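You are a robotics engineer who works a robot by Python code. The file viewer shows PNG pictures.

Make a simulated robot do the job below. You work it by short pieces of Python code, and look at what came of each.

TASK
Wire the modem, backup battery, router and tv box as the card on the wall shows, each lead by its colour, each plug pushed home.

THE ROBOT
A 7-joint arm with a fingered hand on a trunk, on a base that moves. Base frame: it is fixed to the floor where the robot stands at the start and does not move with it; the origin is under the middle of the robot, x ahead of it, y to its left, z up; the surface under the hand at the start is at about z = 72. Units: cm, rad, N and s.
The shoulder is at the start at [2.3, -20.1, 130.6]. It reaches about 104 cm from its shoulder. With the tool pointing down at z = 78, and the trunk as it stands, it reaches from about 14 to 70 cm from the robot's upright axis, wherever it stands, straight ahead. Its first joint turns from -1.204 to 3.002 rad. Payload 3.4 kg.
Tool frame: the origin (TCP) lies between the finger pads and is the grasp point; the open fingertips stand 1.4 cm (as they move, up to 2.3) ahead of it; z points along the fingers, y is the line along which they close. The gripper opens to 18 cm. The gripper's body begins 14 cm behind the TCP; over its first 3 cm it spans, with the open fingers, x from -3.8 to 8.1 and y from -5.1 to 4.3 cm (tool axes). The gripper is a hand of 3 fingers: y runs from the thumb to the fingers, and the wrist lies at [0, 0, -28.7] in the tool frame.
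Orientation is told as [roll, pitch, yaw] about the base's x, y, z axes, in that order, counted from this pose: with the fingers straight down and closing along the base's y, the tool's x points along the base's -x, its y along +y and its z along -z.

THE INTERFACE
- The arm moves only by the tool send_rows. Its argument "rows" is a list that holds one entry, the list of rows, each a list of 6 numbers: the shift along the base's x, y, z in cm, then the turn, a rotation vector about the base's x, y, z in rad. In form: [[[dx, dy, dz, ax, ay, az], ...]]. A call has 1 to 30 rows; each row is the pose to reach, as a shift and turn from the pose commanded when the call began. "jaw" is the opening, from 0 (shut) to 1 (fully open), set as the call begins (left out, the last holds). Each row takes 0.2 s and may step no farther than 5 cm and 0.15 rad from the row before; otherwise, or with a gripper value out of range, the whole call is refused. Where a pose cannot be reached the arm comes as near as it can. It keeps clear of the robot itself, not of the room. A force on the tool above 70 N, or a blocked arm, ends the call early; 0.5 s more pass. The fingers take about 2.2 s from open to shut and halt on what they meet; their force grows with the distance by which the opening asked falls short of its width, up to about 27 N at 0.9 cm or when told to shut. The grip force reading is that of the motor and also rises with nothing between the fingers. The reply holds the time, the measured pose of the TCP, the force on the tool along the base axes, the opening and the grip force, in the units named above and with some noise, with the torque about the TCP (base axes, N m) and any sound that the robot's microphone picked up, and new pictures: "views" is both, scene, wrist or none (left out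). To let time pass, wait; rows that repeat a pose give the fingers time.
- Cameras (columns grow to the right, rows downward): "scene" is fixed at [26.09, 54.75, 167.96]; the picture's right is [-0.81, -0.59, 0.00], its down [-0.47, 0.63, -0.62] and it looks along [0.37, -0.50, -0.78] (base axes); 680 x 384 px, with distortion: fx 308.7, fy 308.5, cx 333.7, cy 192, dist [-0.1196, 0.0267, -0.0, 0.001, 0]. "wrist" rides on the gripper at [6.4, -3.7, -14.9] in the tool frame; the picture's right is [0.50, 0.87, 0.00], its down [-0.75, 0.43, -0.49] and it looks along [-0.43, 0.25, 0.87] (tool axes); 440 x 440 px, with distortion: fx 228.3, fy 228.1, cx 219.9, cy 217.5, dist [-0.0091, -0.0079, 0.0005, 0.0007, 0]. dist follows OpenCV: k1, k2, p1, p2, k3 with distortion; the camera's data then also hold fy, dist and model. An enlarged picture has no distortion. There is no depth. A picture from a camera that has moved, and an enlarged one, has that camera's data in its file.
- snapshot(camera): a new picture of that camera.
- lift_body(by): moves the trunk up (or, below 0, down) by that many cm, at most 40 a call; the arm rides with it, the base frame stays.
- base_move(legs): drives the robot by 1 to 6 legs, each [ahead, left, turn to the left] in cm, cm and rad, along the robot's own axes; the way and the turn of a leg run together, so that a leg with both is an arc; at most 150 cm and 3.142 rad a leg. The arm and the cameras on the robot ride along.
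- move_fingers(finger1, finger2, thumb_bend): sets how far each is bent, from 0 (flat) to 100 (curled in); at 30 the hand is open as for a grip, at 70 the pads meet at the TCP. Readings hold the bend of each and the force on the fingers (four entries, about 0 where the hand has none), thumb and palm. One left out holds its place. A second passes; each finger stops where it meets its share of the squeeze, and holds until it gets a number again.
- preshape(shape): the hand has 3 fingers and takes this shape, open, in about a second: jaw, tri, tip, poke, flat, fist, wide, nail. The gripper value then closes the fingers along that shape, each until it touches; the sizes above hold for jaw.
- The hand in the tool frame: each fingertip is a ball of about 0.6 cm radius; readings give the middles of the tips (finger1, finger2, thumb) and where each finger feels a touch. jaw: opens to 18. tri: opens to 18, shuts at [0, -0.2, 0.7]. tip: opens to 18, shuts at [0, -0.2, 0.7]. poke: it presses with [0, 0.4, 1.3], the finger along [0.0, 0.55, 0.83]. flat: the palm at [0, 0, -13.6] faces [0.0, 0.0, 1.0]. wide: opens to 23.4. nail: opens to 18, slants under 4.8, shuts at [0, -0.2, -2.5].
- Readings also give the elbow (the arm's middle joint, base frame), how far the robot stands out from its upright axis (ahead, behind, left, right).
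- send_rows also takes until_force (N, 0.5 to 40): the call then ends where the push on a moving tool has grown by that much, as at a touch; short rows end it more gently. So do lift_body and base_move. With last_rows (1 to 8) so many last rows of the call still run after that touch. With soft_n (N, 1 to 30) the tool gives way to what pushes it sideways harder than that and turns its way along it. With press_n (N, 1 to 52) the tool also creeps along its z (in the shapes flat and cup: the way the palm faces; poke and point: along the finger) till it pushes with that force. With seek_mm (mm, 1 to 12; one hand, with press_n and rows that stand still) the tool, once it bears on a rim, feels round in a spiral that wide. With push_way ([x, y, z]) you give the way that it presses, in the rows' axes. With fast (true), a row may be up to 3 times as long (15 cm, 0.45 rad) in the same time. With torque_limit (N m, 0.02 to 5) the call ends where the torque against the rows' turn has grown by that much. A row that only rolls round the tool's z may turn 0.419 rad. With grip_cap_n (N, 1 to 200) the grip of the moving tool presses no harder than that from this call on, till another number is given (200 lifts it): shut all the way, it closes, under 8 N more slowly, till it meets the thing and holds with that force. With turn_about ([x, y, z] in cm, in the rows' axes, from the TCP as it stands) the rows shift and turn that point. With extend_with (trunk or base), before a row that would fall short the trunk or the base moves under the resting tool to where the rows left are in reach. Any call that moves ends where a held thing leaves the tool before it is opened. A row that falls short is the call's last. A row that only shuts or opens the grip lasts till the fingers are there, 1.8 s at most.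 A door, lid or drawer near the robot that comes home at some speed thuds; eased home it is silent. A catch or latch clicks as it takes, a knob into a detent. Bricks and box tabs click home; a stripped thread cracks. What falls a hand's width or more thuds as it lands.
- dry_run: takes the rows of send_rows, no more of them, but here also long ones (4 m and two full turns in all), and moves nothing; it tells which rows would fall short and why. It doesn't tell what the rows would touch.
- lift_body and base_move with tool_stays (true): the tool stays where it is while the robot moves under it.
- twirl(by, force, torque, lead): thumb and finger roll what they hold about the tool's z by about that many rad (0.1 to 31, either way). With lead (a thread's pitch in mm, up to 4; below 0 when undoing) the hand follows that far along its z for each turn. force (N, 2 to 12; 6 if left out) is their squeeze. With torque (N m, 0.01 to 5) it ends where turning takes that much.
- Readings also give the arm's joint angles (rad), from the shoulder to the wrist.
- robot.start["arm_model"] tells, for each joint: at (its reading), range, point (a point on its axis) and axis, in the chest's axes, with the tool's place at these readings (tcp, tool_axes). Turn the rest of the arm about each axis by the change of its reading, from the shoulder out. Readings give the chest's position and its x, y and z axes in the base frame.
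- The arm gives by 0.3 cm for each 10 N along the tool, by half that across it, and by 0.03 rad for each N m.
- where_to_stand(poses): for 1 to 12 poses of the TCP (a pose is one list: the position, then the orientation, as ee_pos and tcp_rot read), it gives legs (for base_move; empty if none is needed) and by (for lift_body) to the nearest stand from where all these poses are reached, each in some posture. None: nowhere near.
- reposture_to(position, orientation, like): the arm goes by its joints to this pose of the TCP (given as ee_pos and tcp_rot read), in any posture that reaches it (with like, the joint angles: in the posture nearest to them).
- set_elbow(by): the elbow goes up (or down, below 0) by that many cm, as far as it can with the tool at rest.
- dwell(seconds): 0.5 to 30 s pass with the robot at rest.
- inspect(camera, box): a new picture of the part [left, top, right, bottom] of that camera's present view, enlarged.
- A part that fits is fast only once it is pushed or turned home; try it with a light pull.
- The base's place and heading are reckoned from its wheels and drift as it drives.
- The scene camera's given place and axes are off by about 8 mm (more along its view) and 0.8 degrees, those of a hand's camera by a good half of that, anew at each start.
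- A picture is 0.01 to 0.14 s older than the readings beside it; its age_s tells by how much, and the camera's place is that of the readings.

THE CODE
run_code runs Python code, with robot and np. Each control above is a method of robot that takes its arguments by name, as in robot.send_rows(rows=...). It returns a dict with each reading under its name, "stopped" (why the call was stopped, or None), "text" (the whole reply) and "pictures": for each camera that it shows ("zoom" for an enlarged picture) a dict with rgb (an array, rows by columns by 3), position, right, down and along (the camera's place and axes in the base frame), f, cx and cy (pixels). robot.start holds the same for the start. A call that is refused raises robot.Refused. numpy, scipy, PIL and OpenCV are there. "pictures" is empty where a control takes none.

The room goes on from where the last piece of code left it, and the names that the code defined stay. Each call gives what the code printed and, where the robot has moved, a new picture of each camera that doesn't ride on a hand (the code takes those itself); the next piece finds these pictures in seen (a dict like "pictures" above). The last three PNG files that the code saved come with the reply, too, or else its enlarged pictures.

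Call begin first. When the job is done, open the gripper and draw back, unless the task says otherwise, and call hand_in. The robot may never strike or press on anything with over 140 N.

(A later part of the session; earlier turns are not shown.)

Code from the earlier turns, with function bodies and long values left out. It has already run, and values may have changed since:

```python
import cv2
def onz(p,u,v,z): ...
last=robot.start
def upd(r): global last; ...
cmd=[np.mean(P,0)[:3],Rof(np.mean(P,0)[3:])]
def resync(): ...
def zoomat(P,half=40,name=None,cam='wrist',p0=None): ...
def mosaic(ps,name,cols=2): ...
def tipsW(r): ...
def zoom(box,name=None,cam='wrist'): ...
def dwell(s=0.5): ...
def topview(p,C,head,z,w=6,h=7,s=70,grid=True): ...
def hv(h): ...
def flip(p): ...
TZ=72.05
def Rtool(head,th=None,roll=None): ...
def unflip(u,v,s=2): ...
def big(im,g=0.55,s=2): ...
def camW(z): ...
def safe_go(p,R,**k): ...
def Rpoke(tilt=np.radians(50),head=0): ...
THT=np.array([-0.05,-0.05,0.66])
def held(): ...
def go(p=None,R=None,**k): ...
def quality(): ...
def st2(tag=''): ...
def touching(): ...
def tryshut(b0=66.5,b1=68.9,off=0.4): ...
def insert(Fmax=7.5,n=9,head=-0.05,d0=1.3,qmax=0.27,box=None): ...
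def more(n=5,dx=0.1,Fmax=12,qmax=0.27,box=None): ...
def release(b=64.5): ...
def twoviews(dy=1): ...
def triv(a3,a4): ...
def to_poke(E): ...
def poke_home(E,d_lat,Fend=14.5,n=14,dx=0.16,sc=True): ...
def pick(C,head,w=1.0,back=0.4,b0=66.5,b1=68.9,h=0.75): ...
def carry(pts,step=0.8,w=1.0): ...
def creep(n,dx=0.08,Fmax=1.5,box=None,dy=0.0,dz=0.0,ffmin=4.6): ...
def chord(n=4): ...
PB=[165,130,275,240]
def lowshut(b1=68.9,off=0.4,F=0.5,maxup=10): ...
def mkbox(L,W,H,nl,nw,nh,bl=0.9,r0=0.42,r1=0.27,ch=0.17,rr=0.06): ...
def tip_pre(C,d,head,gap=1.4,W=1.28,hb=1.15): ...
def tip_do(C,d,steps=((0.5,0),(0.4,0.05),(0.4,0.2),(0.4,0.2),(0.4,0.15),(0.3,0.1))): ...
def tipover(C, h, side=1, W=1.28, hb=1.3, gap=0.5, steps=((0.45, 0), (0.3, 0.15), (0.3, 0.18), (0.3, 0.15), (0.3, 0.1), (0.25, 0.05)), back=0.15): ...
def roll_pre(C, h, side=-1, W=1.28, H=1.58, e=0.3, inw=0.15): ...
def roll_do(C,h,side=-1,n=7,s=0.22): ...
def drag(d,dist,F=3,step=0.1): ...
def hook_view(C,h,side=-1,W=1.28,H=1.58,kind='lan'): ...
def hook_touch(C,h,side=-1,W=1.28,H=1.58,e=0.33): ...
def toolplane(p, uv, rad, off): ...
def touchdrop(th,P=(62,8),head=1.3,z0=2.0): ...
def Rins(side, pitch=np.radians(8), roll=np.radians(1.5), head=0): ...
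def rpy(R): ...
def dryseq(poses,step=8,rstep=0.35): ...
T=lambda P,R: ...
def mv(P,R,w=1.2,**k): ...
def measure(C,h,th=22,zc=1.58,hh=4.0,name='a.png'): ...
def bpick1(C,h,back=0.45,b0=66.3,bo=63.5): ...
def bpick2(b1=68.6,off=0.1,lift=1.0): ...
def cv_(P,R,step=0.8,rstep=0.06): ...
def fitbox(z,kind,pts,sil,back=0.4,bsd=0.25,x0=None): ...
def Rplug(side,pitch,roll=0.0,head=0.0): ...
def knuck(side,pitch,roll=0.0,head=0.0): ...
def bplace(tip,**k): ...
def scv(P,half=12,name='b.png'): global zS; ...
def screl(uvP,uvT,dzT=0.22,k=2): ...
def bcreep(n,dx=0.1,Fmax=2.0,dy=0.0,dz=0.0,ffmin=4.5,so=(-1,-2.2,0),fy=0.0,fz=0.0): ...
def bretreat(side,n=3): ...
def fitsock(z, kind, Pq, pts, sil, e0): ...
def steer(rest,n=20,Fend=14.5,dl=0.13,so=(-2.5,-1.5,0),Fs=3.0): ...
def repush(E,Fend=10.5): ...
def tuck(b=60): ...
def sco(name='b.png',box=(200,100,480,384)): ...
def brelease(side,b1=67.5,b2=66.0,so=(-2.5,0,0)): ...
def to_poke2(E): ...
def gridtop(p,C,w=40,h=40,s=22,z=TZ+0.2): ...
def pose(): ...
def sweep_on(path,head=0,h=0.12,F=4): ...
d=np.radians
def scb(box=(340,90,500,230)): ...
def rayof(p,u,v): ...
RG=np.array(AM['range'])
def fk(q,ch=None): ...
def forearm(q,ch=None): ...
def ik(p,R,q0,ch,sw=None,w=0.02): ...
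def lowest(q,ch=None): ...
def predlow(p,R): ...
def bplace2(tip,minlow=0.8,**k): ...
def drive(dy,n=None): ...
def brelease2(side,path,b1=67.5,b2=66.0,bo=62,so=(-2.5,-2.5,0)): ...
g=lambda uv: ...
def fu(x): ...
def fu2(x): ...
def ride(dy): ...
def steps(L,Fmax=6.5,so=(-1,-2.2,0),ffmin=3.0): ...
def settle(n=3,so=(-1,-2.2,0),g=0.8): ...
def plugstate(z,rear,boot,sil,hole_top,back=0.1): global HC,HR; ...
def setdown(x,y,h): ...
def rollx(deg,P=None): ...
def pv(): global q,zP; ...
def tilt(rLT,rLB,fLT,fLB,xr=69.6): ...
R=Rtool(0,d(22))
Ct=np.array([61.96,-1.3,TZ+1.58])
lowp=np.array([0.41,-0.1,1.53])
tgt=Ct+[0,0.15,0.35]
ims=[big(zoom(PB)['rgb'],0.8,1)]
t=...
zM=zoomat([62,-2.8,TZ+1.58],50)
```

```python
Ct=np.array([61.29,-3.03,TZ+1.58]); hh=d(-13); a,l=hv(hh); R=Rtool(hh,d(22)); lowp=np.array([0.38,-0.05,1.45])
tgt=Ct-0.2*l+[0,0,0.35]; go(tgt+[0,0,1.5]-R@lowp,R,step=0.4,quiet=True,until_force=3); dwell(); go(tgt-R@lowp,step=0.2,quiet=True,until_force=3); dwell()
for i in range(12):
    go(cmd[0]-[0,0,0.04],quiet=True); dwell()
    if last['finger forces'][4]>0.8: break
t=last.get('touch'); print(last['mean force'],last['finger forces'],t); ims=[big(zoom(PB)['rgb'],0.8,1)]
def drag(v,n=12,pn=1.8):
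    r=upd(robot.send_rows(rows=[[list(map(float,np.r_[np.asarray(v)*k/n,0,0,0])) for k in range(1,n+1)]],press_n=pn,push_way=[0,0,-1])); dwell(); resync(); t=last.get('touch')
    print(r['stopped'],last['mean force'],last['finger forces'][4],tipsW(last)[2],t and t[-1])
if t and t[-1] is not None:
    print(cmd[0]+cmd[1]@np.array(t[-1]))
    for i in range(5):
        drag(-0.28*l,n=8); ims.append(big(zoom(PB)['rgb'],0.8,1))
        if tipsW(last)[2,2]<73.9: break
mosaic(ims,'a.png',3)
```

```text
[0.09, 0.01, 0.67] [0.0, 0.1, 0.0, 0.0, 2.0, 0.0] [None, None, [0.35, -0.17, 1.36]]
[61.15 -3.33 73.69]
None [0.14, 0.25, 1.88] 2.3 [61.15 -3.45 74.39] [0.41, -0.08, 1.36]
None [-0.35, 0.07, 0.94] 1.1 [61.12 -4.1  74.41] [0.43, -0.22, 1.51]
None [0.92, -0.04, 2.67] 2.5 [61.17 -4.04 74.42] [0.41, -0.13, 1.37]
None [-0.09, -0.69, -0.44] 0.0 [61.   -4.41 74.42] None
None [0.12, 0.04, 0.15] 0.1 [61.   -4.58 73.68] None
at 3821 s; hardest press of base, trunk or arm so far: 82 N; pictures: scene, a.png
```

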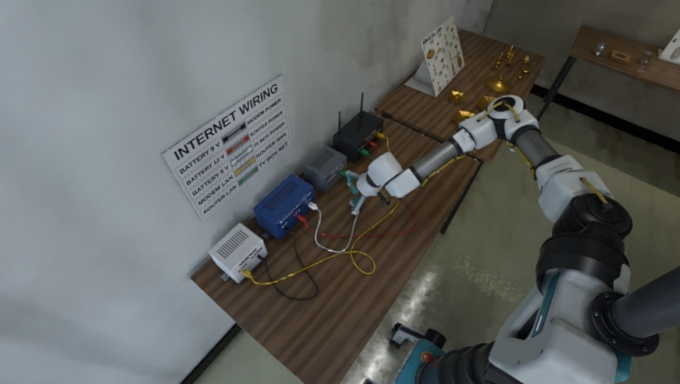

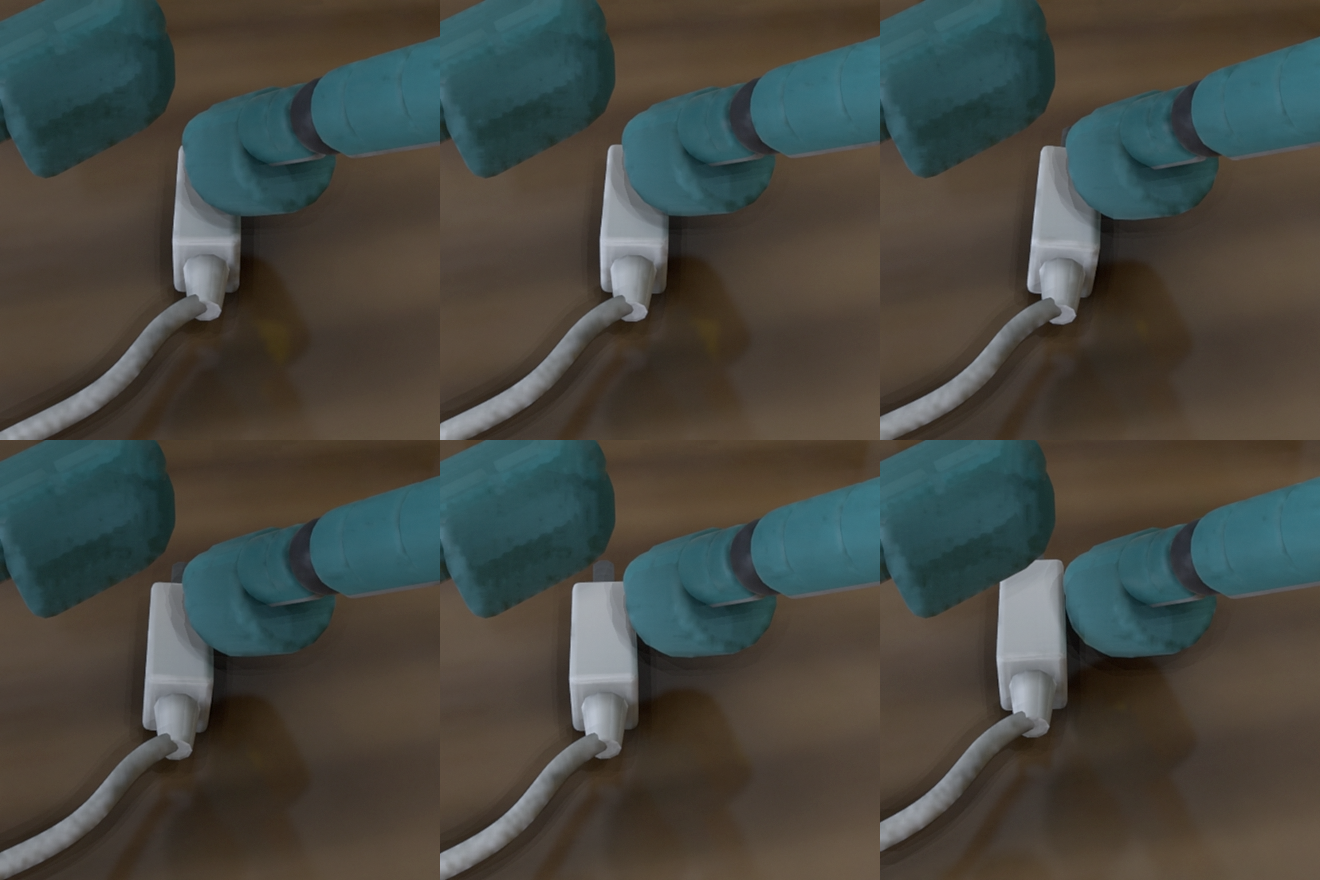

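```python
z=zoom(PB); q=camW(z)
cs=np.array([onz(q,*unflip(u-880,v-440,1),TZ+1.58) for u,v in [(1001,562),(1062,561),(1066,656),(999,658)]]); Ct=cs.mean(0); ax=cs[0]+cs[1]-cs[2]-cs[3]; print(cs,Ct,np.degrees(np.arctan2(ax[1],ax[0])))
go(cmd[0]+[0,-0.1,1.5],step=0.3,quiet=True); dwell()
def rollit(Ct,hh,sg,off=0.15,n=12,ft=3.2):
    a,l=hv(hh); lowp=np.array([0.38,-0.05,1.45])
    tgt=Ct+sg*off*l+[0,0,0.35]; go(tgt+[0,0,0.6]-cmd[1]@lowp,step=0.3,quiet=True,until_force=3); dwell(); go(tgt-cmd[1]@lowp,step=0.2,quiet=True,until_force=3); dwell()
    for i in range(14):
        go(cmd[0]-[0,0,0.05],quiet=True); dwell()
        if last['finger forces'][4]>2.6: break
    t=last.get('touch'); print(last['mean force'],last['finger forces'],t); ims=[big(zoom(PB)['rgb'],0.8,1)]
    if t and t[-1] is not None:
        for i in range(n):
            f=last['finger forces'][4]; dz=float(np.clip(0.05*(f-ft),-0.1,0.08))
            go(cmd[0]+sg*0.18*l+[0,0,dz],step=0.1,quiet=True,until_force=6); dwell(); t=last.get('touch')
            print(last['mean force'],last['finger forces'][4],tipsW(last)[2],t and t[-1]); ims.append(big(zoom(PB)['rgb'],0.8,1))
            if not 0.25<last['finger forces'][4]<6: break
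    mosaic(ims,'a.png',4)
rollit(Ct,d(-13),-1,off=0.12,n=7)
```

```text
[[62.28 -3.   73.63]
 [62.04 -4.21 73.63]
 [59.44 -3.77 73.63]
 [59.66 -2.58 73.63]] [60.86 -3.39 73.63] -9.348868560642412
[0.25, -1.04, 3.69] [0.1, 0.0, 0.0, 0.0, 3.3, 0.1] [None, None, [0.43, -0.01, 1.41]]
[0.2, 0.98, 3.12] 3.2 [60.81 -3.8  74.34] [0.42, -0.08, 1.41]
[0.16, 0.42, 4.05] 4.1 [60.85 -4.   74.37] [0.41, -0.09, 1.51]
[0.28, -0.71, 3.57] 3.6 [60.78 -4.33 74.5 ] [0.35, -0.21, 1.53]
[-0.09, -0.87, 1.48] 0.8 [60.54 -4.36 74.52] [0.43, -0.23, 1.5]
[0.03, -0.09, 0.02] 0.0 [60.6  -4.53 74.11] None
at 3844 s; hardest press of base, trunk or arm so far: 82 N; pictures: scene, a.png
```

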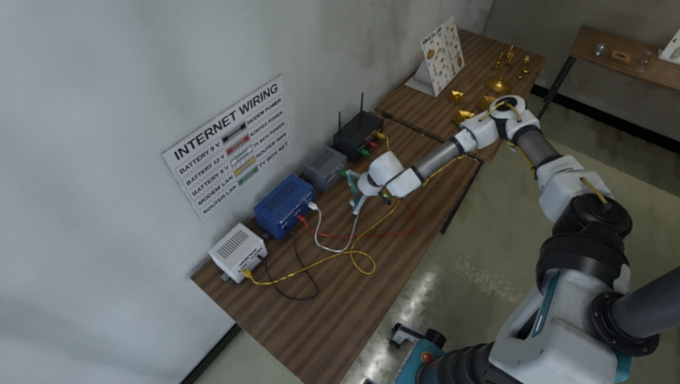

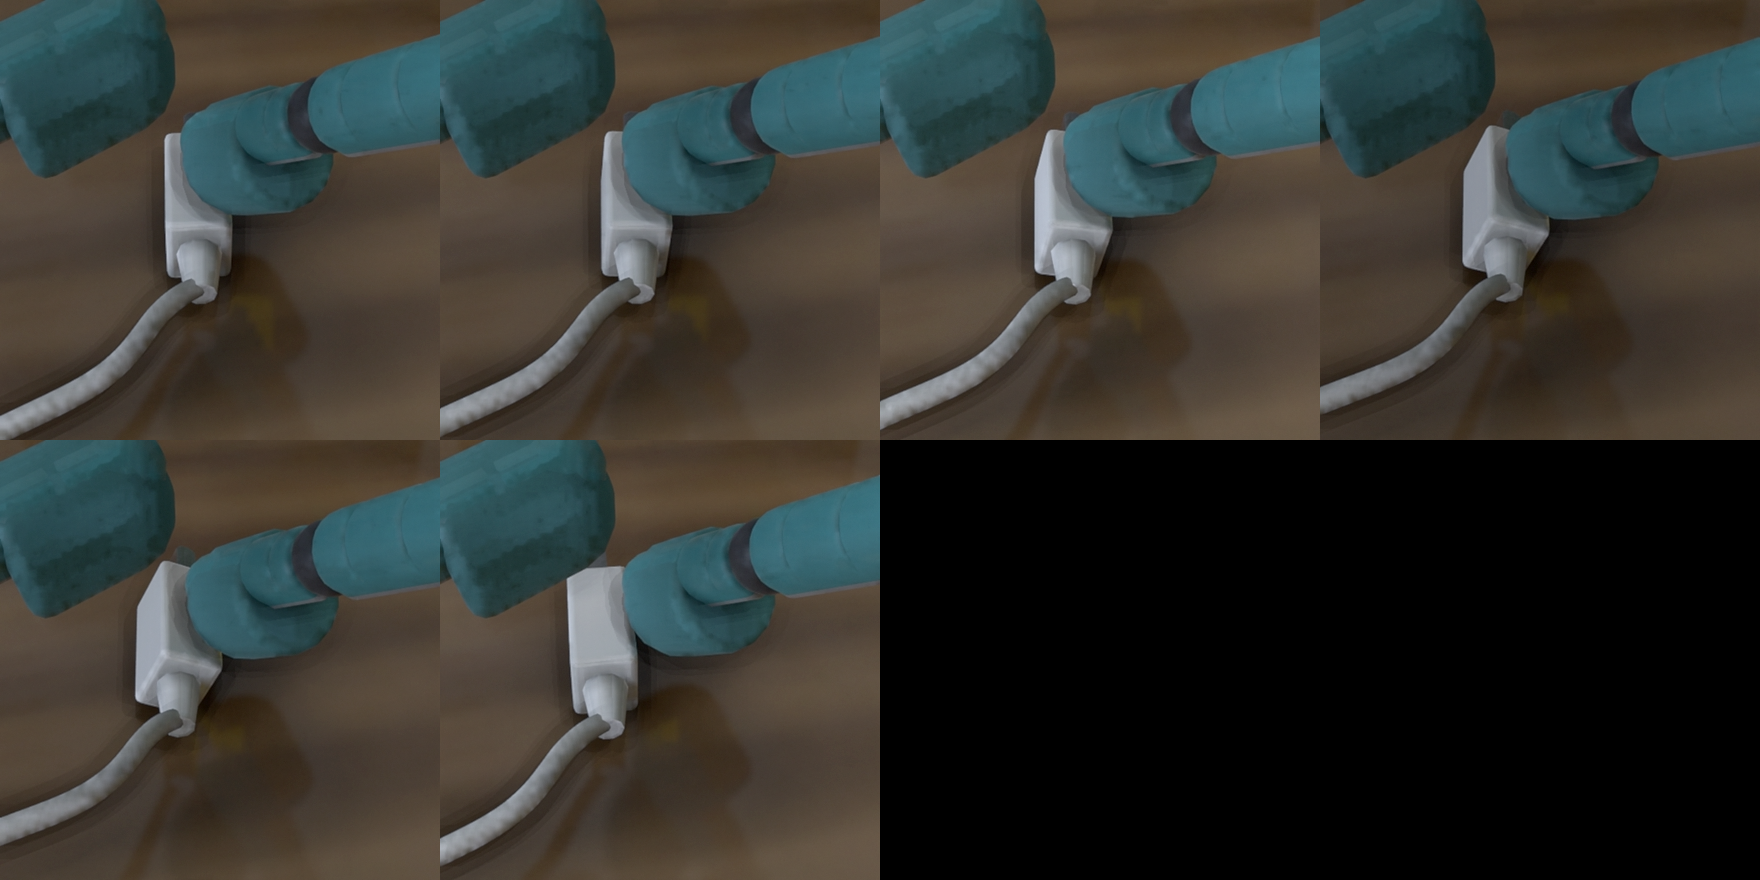

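```python
z=zoom(PB); q=camW(z)
cs=np.array([onz(q,*unflip(u-440,v-440,1),TZ+1.58) for u,v in [(568,568),(623,566),(635,660),(570,663)]]); Ct=cs.mean(0); ax=cs[2]-cs[3]; hh=np.arctan2(ax[1],ax[0])+np.pi/2; print(cs,Ct,np.degrees(hh))
go(cmd[0]+[0,-0.1,1.2],step=0.3,quiet=True); dwell()
rollit(Ct,d(-7),+1,off=0.18,n=11,ft=3.3)
```

```text
[[62.27 -3.12 73.63]
 [62.08 -4.26 73.63]
 [59.4  -3.95 73.63]
 [59.6  -2.75 73.63]] [60.84 -3.52 73.63] -9.251894809679396
[-0.22, -0.33, 4.11] [0.0, 0.0, 0.0, 0.1, 4.9, 0.1] [None, None, [0.45, -0.05, 1.56]]
[0.36, -1.47, 2.97] 3.8 [60.88 -3.46 74.33] [0.39, -0.25, 1.41]
[-0.22, -0.94, 3.33] 3.4 [60.84 -3.24 74.34] [0.38, -0.07, 1.44]
[0.37, -0.56, 3.39] 3.5 [60.94 -2.99 74.4 ] [0.43, -0.07, 1.36]
[-0.21, 0.81, 3.95] 3.8 [60.93 -2.82 74.33] [0.42, 0.0, 1.6]
[0.72, -0.01, 3.02] 2.9 [61.01 -2.74 74.36] [0.38, -0.1, 1.48]
[-0.35, 0.87, 2.8] 2.7 [61.02 -2.35 74.29] [0.41, -0.01, 1.56]
[-0.2, 0.75, 1.64] 1.6 [61.11 -2.34 74.29] [0.3, -0.15, 1.57]
[0.26, 0.25, 0.73] 0.8 [61.04 -2.15 74.14] [-0.16, -0.19, 1.47]
[0.13, 0.2, 0.83] 0.6 [61.12 -1.87 74.04] [-0.26, -0.1, 1.47]
[-0.21, 0.07, 0.63] 0.7 [61.   -1.78 73.97] [-0.32, -0.1, 1.53]
[0.22, 0.19, -0.24] 0.1 [61.1  -1.67 73.78] None
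at 3877 s; hardest press of base, trunk or arm so far: 82 N; pictures: scene, a.png
```

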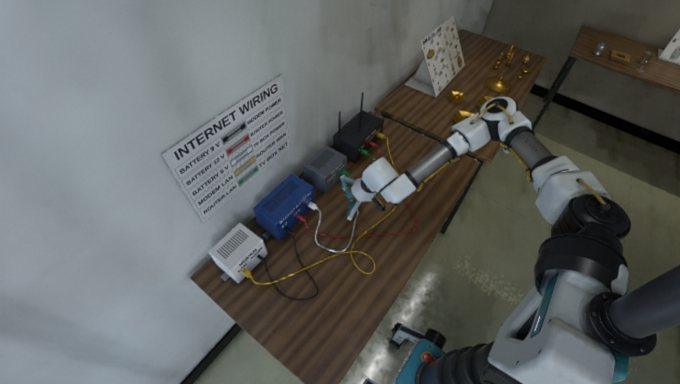

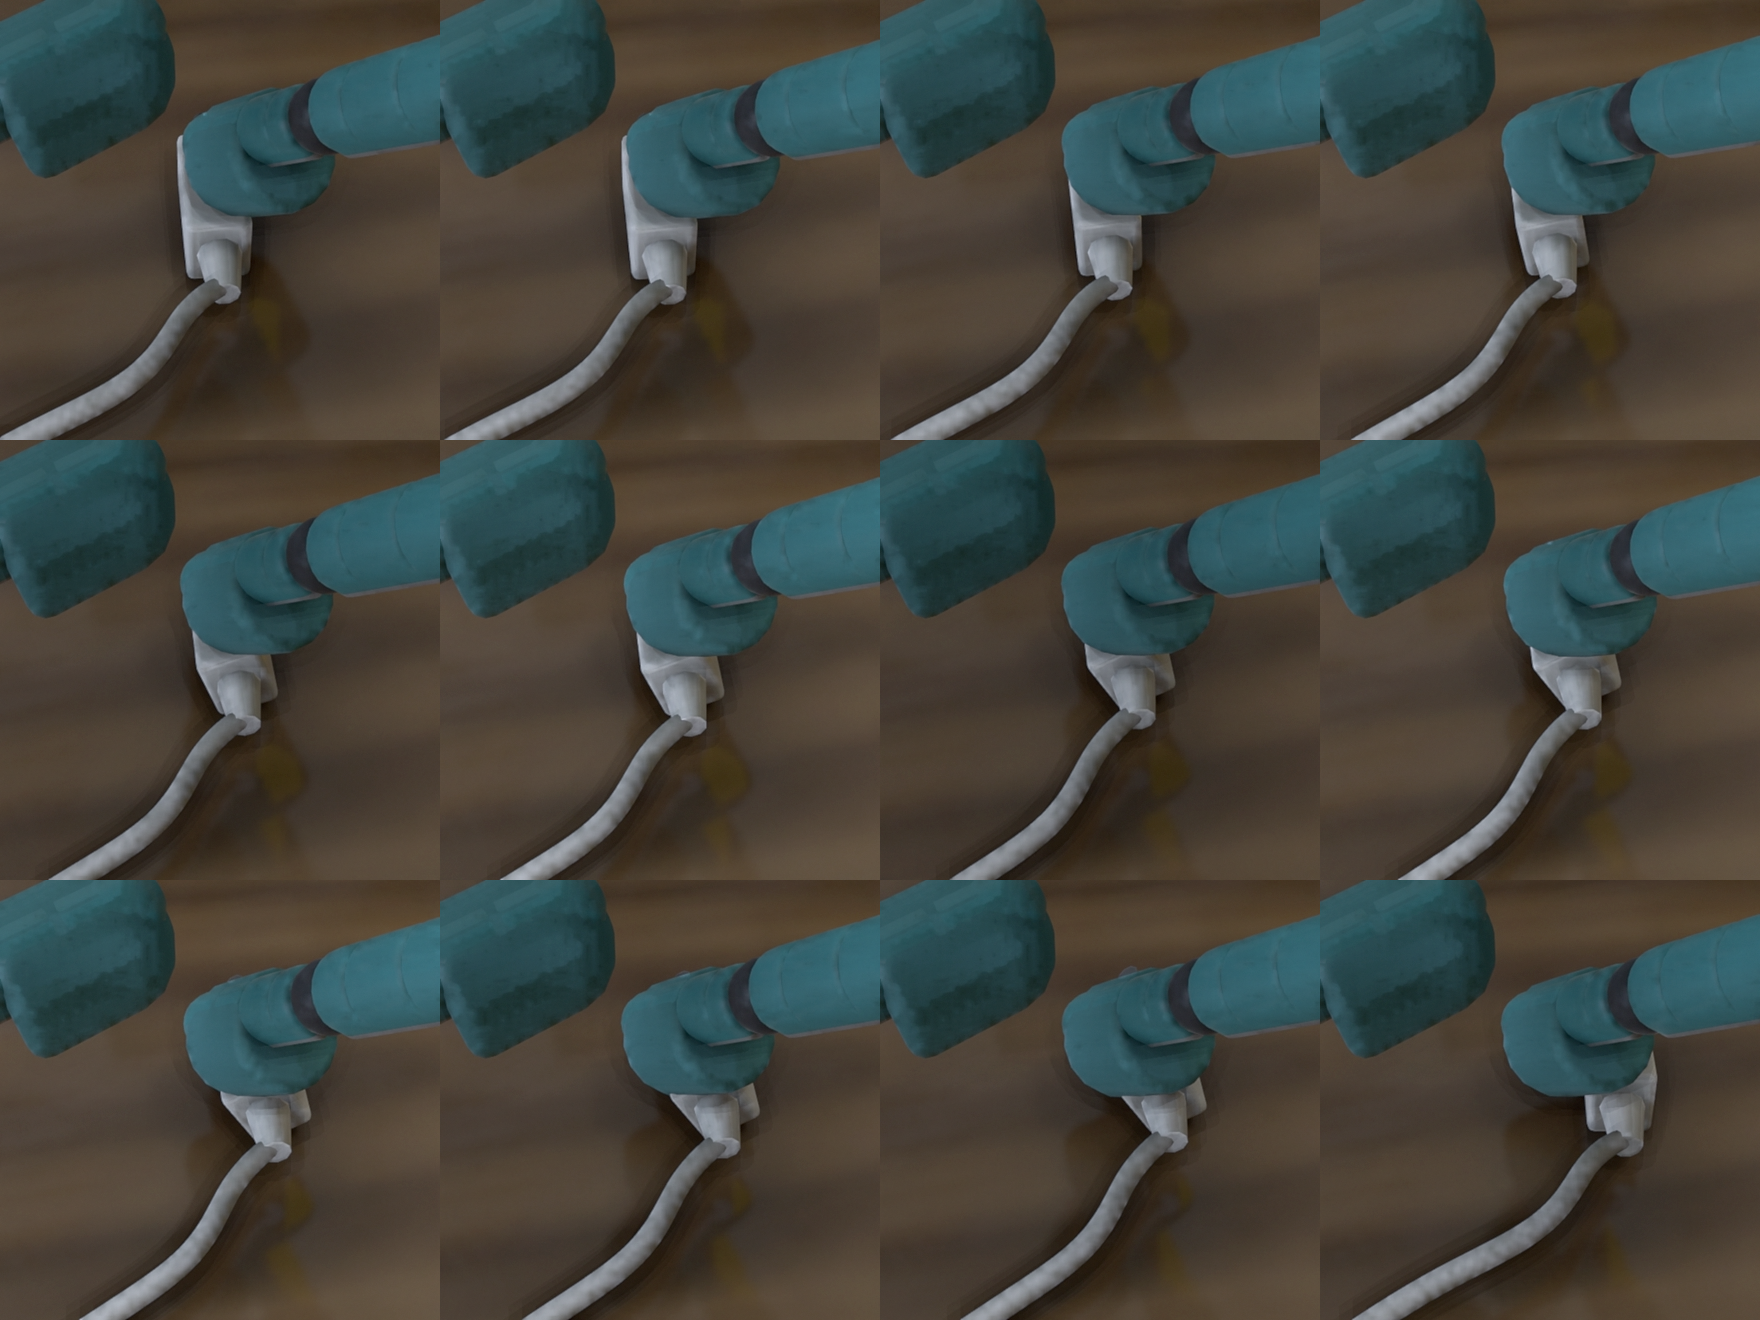

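```python
go(cmd[0]+[0,0,3],step=0.4,quiet=True); dwell(); resync(); R=cmd[1].copy()
go(np.array([61.0,0.0,77.0])-R@THT,R,step=0.6,quiet=True); dwell(); resync(); dwell()
zM=zoomat([61,-3,TZ+1.58],50); mosaic([flip(zM),topview(zM,[61,-3],0,TZ+1.58)],'a.png')
print(RG.T,last['joint angles'])
ps=[]
for k in np.linspace(0,1,5):
    R=Rpoke(d(25),d(47-144*k)); ps.append((np.array([58,-3,80])-R@THT,R))
ps.append((np.array([61,-3,73.5])-R@THT,R)); dryseq(ps)
qq=np.array(last['joint angles']); ch=(np.array(last['chest position']),np.array(last['chest axes']))
for p,R_ in ps: qq,e=ik(p,R_,qq,ch); print(qq.round(2),round(e,2),lowest(qq,ch))
```

```text
[[-1.15 -0.4  -2.57  0.03 -2.86 -2.01 -3.  ]
 [ 2.97  2.57  2.57  2.51  2.86  2.01  3.  ]] [1.55, 0.904, -2.0, 2.019, 0.866, -1.127, 0.536]
11 rows: every row is in reach

[ 1.57  1.2  -1.89  2.02  1.37 -0.81  0.03] 0.0 30.1
[ 1.43  1.18 -1.82  2.16  0.86 -0.99  1.01] 0.0 27.5
[ 1.38  1.01 -1.77  2.15  0.78 -1.36  1.74] 0.0 27.0
[ 1.37  0.82 -1.68  1.99  0.94 -1.66  2.3 ] 0.0 27.9
[ 1.35  0.67 -1.58  1.73  1.16 -1.83  2.76] 0.0 29.3
[ 1.29  0.57 -1.63  1.52  1.09 -1.71  2.69] 0.0 22.6
at 3882 s; hardest press of base, trunk or arm so far: 82 N; pictures: scene, a.png
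```

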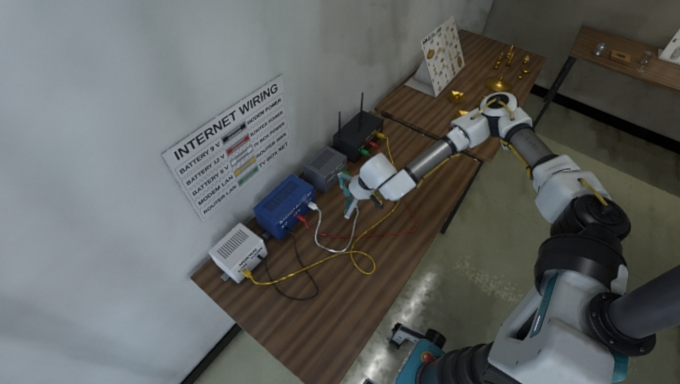

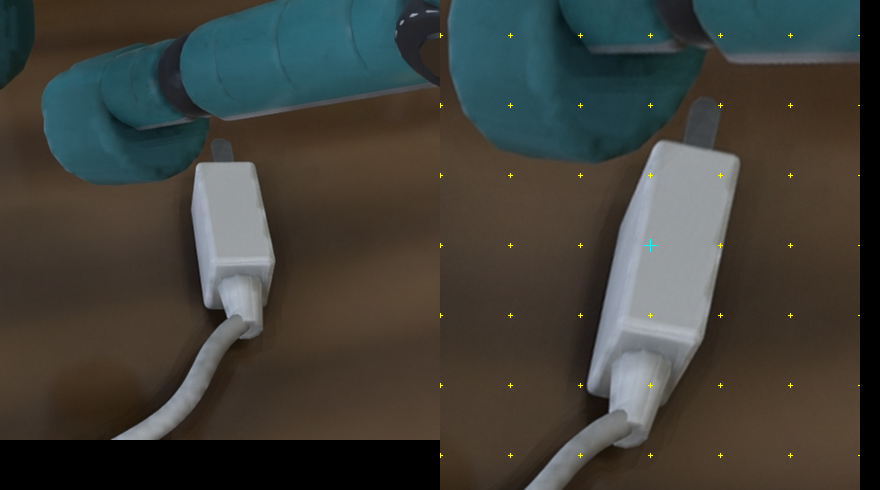

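```python
Ct=np.array([61.04,-3.41,TZ+1.58]); hh=d(-12)
for k in np.linspace(0,1,5):
    R=Rpoke(d(25),d(47-147*k)); r=safe_go(np.array([57,-3,80])-R@THT,R,step=1.0,rstep=0.1,quiet=True,until_force=6)
    if r is None or r['stopped']: print('halt'); break
else:
    dwell(); resync(); R=Rpoke(d(25),d(-100)); safe_go(Ct+[0,1.5,3.0]-R@THT,R,step=0.6,quiet=True,until_force=4); dwell(); resync(); dwell()
print(last['joint angles'],tipsW(last))
zM=zoomat(Ct,50); mosaic([flip(zM),topview(zM,Ct,0,TZ+1.58)],'a.png'); scv(Ct+[0,-2.2,0],9);
```

```text
[1.361, 0.562, -1.649, 1.541, 1.176, -1.751, 2.763] [[62.66 -0.79 81.87]
 [59.88 -0.26 81.8 ]
 [61.03 -2.05 76.67]]
at 3897 s; hardest press of base, trunk or arm so far: 82 N; pictures: scene, a.png, b.png
```

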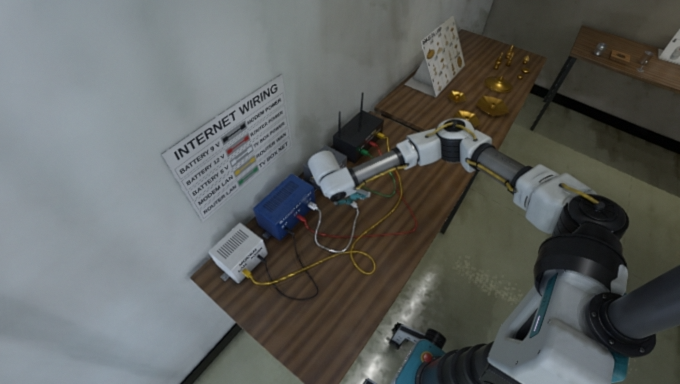

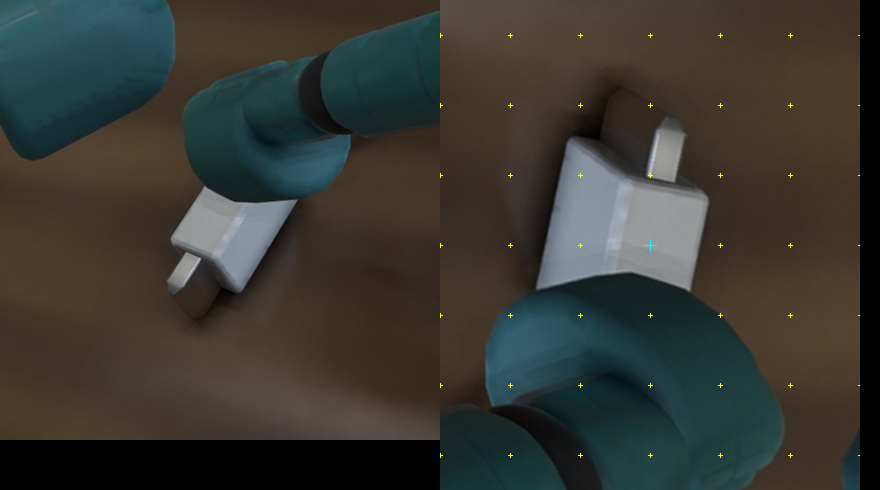

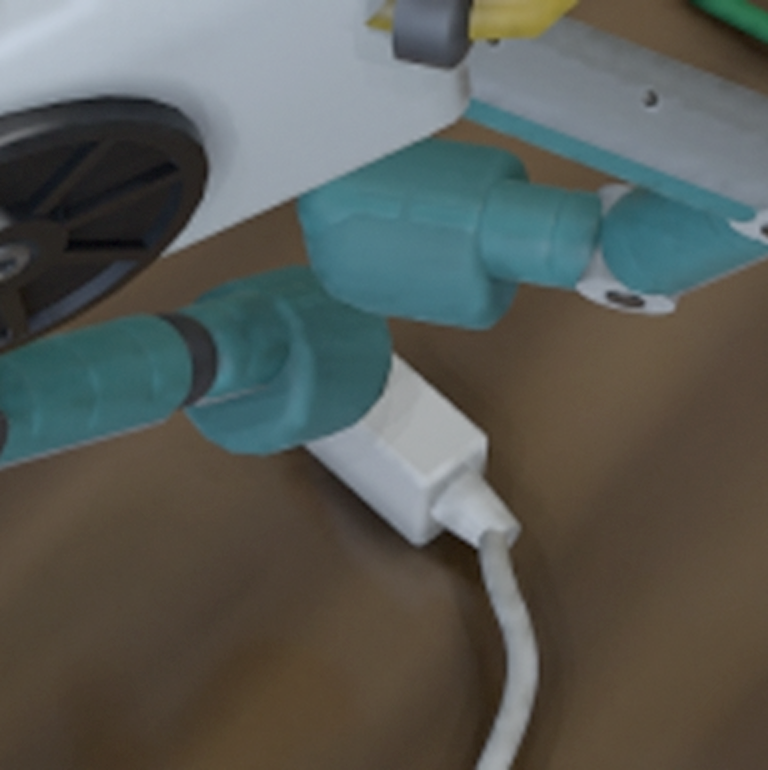

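```python
Ct=np.array([60.53,-3.36,TZ+1.58]); a,l=hv(hh); tip=np.array(last['fingertips'][2])
go(Ct-0.35*l+[0,0,1.5]-cmd[1]@tip,step=0.3,quiet=True,until_force=3); dwell()
for i in range(18):
    go(cmd[0]-[0,0,0.06],quiet=True); dwell()
    if last['finger forces'][4]>0.8: break
t=last.get('touch'); print(last['mean force'],last['finger forces'],t,tipsW(last)[2])
if t and t[-1] is not None:
    W_=cmd[0]+cmd[1]@np.array(t[-1]); print(W_,'rel',(W_-Ct)@a,(W_-Ct)@l)
z=zoom(PB); mosaic([big(z['rgb'],0.8),cv2.resize(scv(Ct+[0,-2.2,0],8,None),(880,880))],'a.png')
```

```text
[-0.31, -0.42, 2.49] [0.0, 0.0, 0.1, 0.0, 2.6, 0.0] [None, None, [0.37, -0.04, 1.31]] [60.43 -3.88 74.32]
[60.73 -3.97 73.59] rel 0.3278058672867739 -0.557519828765074
at 3915 s; hardest press of base, trunk or arm so far: 82 N; pictures: scene, a.png
```

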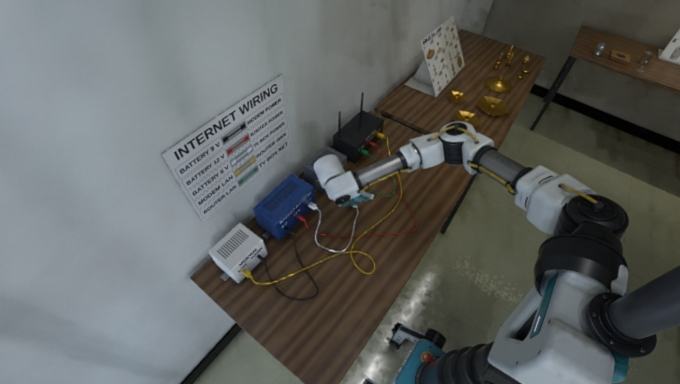

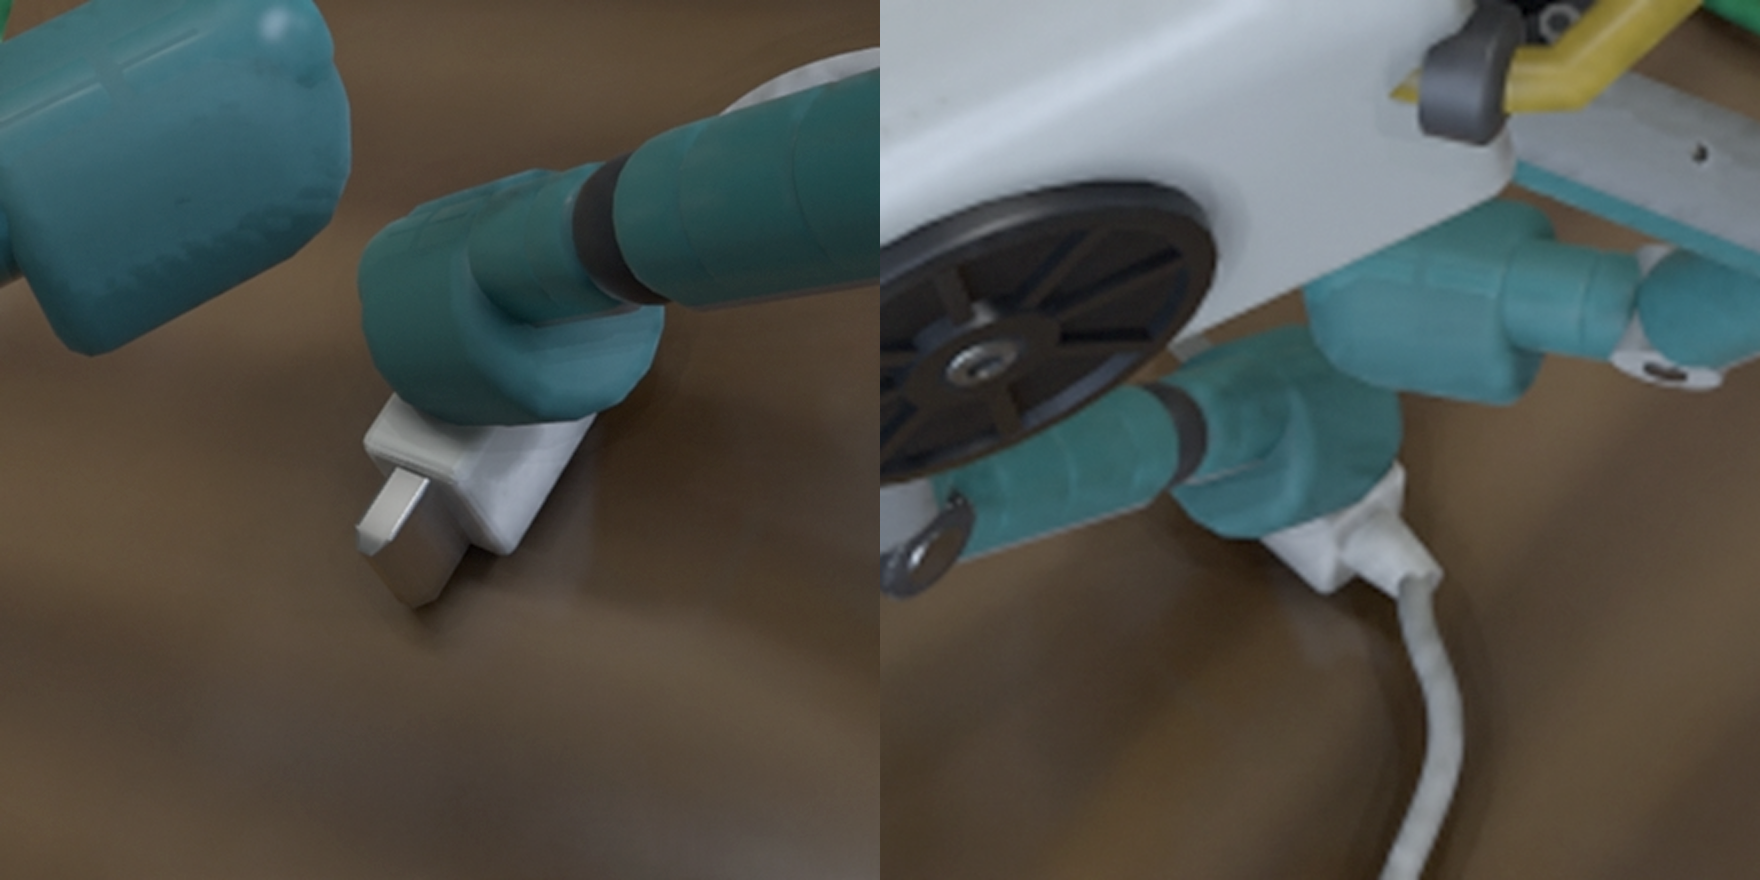

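```python
go(cmd[0]+[0,0,0.3],step=0.1,quiet=True); dwell(); go(cmd[0]+0.32*l,step=0.1,quiet=True); dwell()
for i in range(14):
    go(cmd[0]-[0,0,0.05],quiet=True); dwell()
    if last['finger forces'][4]>2.6: break
def rolling(n,sg,ft=3.2,dl=0.16,dmax=0.08):
    ims=[]
    for i in range(n):
        f=last['finger forces'][4]; dz=float(np.clip(0.05*(f-ft),-dmax,0.08))
        go(cmd[0]+sg*dl*l+[0,0,dz],step=0.1,quiet=True,until_force=6); dwell(); t=last.get('touch')
        print(last['mean force'],last['finger forces'][4],tipsW(last)[2],t and t[-1]); ims.append(big(zoom(PB)['rgb'],0.8,1))
        if not 0.25<last['finger forces'][4]<6: break
    mosaic(ims,'a.png',4)
print(last['mean force'],last.get('touch'),tipsW(last)[2]); rolling(8,-1)
```

```text
[-0.07, -0.62, 2.87] [None, None, [0.35, -0.11, 1.29]] [60.4  -3.49 74.23]
[-0.21, 0.23, 4.14] 4.1 [60.56 -3.56 74.09] [0.17, -0.19, 1.28]
[-0.13, 0.09, 3.13] 2.6 [60.53 -3.62 74.24] [-0.06, -0.29, 1.3]
[-0.18, -0.02, 2.46] 2.5 [60.53 -4.14 74.2 ] [-0.09, -0.3, 1.21]
[0.19, -0.19, 2.22] 2.1 [60.33 -4.05 74.06] [0.04, -0.56, 1.06]
[-0.31, -0.08, 2.66] 2.2 [60.34 -4.2  74.09] [-0.01, -0.53, 1.0]
[-0.24, -0.45, 2.31] 2.1 [60.31 -4.45 74.01] [-0.04, -0.59, 0.95]
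[0.35, -0.63, 2.15] 1.7 [60.15 -4.64 73.97] [0.03, -0.85, 0.82]
[0.02, -0.07, 2.54] 2.4 [60.43 -4.81 73.84] [-0.02, -0.88, 0.7]
at 3938 s; hardest press of base, trunk or arm so far: 82 N; pictures: scene, a.png
```

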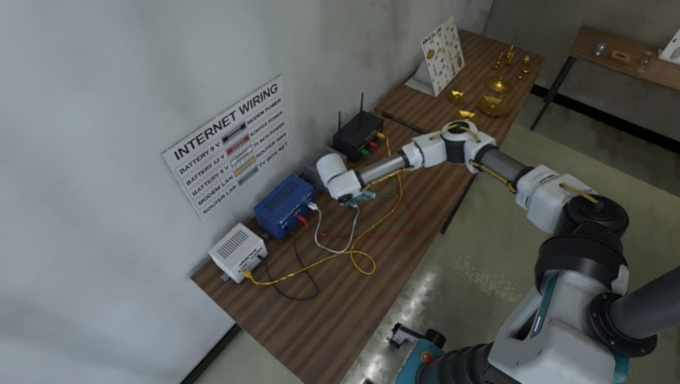

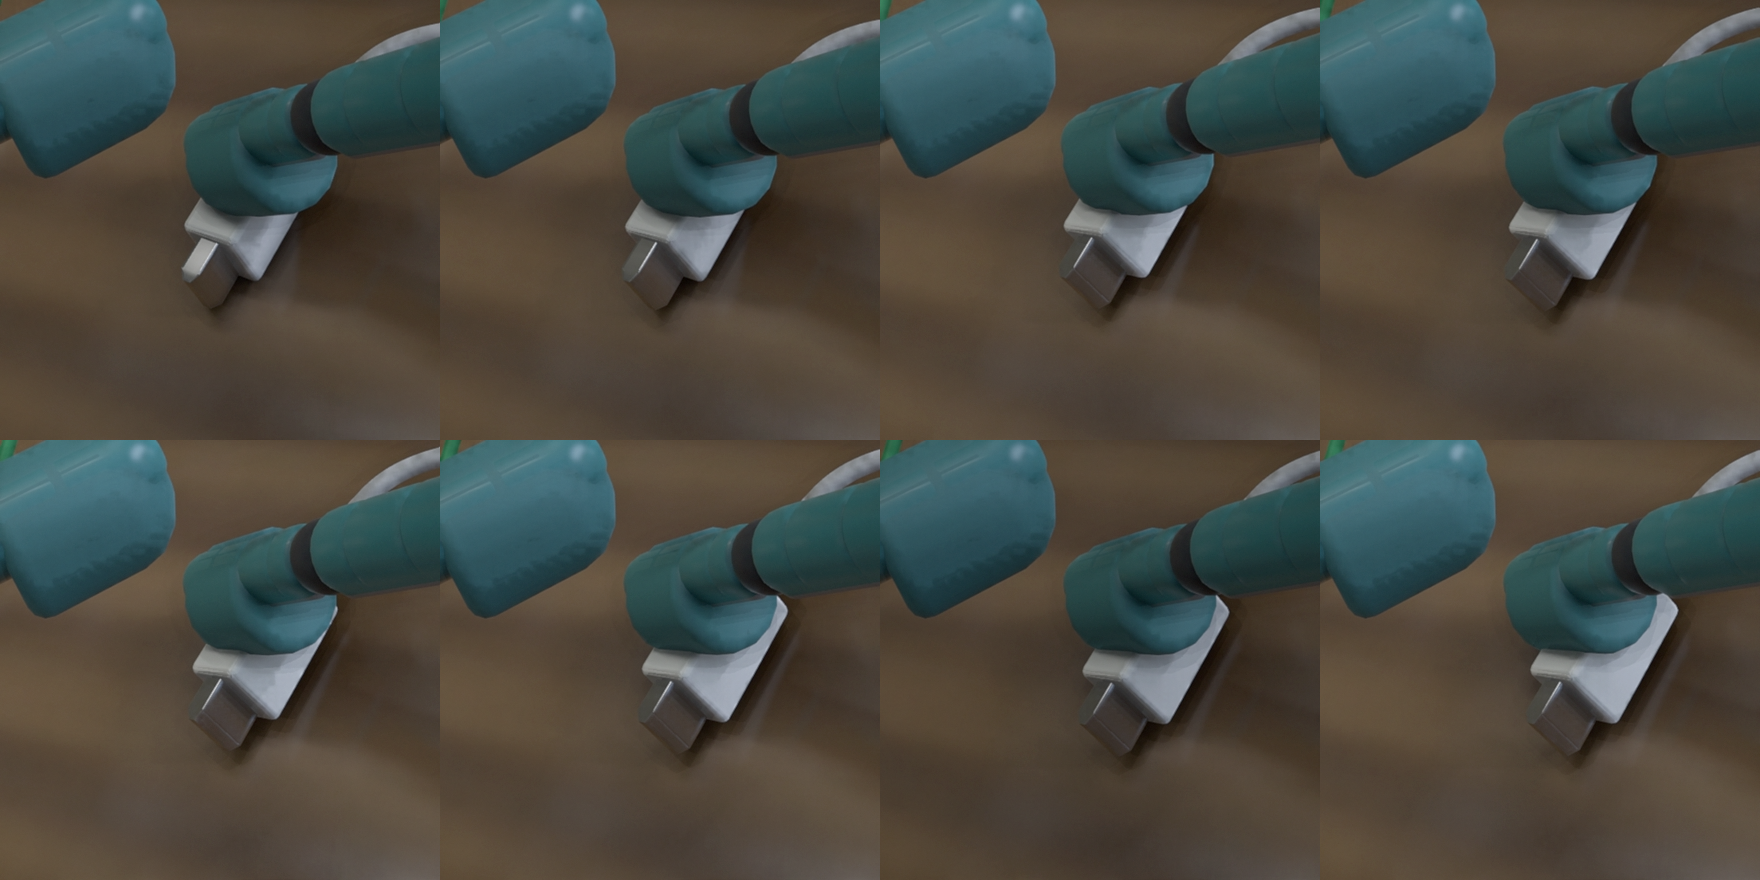

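```python
rolling(8,-1,ft=2.6,dl=0.16,dmax=0.09); scv(Ct+[0,-3,0],8);
```

```text
[-0.92, -0.24, 2.29] 2.0 [60.28 -4.78 73.82] [0.0, -1.04, 0.64]
[0.27, -0.55, 1.43] 1.8 [60.1  -5.03 73.9 ] [0.11, -1.0, 0.58]
[-0.03, -0.38, 1.11] 0.8 [60.   -5.37 73.67] [0.09, -0.93, 0.59]
[-0.12, -0.64, 1.26] 1.1 [60.05 -5.31 73.68] [0.16, -1.0, 0.53]
[0.52, -0.2, -0.14] 0.0 [60.11 -5.55 73.53] None
at 3945 s; hardest press of base, trunk or arm so far: 82 N; pictures: scene, a.png, b.png
```

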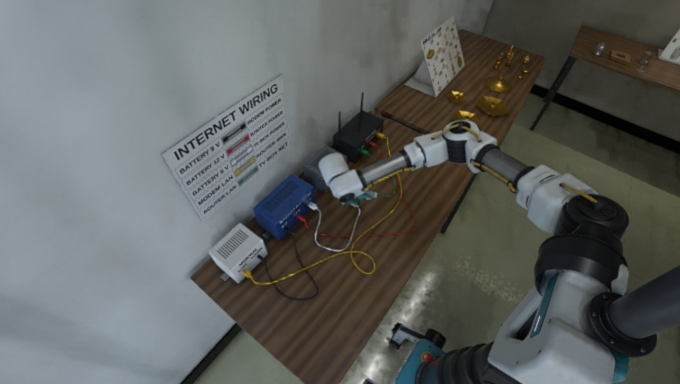

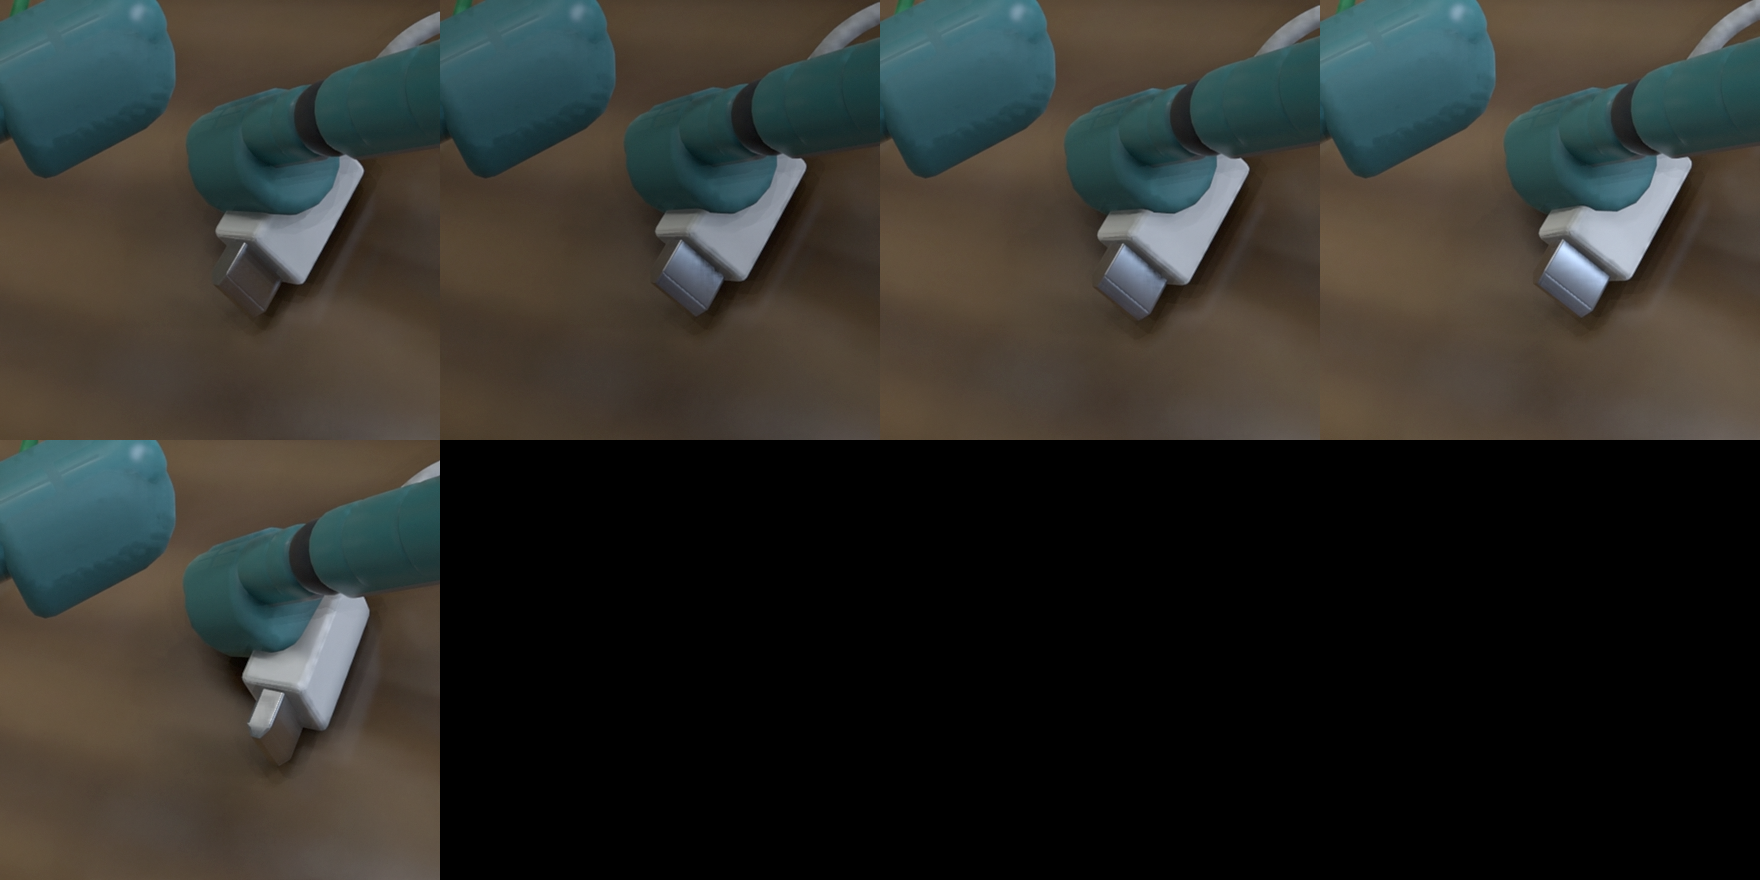

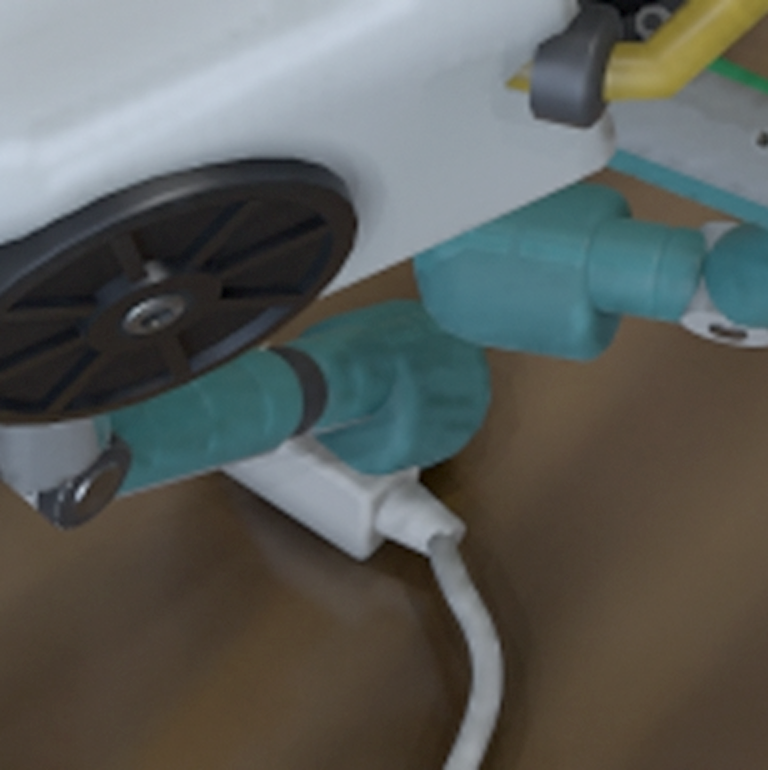

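```python
go(cmd[0]+[0,-0.5,0.3],step=0.2,quiet=True,until_force=4); go(cmd[0]+[0,-0.3,3],step=0.4,quiet=True,until_force=4); dwell(); resync()
for k in np.linspace(1,0,5):
    R=Rpoke(d(25),d(47-147*k)); r=safe_go(np.array([57,-3,80])-R@THT,R,step=1.0,rstep=0.1,quiet=True,until_force=6)
    if r is None or r['stopped']: print('halt'); break
dwell(); resync(); tuck(60); TH=d(22)
CF=np.array([60.8,-3.6,TZ]); hh=d(-20); zM=measure(CF,hh,th=22)
```

```text
[[2.54, 1.42, 0.71], [-1.39, 0.73, -4.56], [-0.06, -2.83, 0.7]]
at 3967 s; hardest press of base, trunk or arm so far: 82 N; pictures: scene, a.png
```

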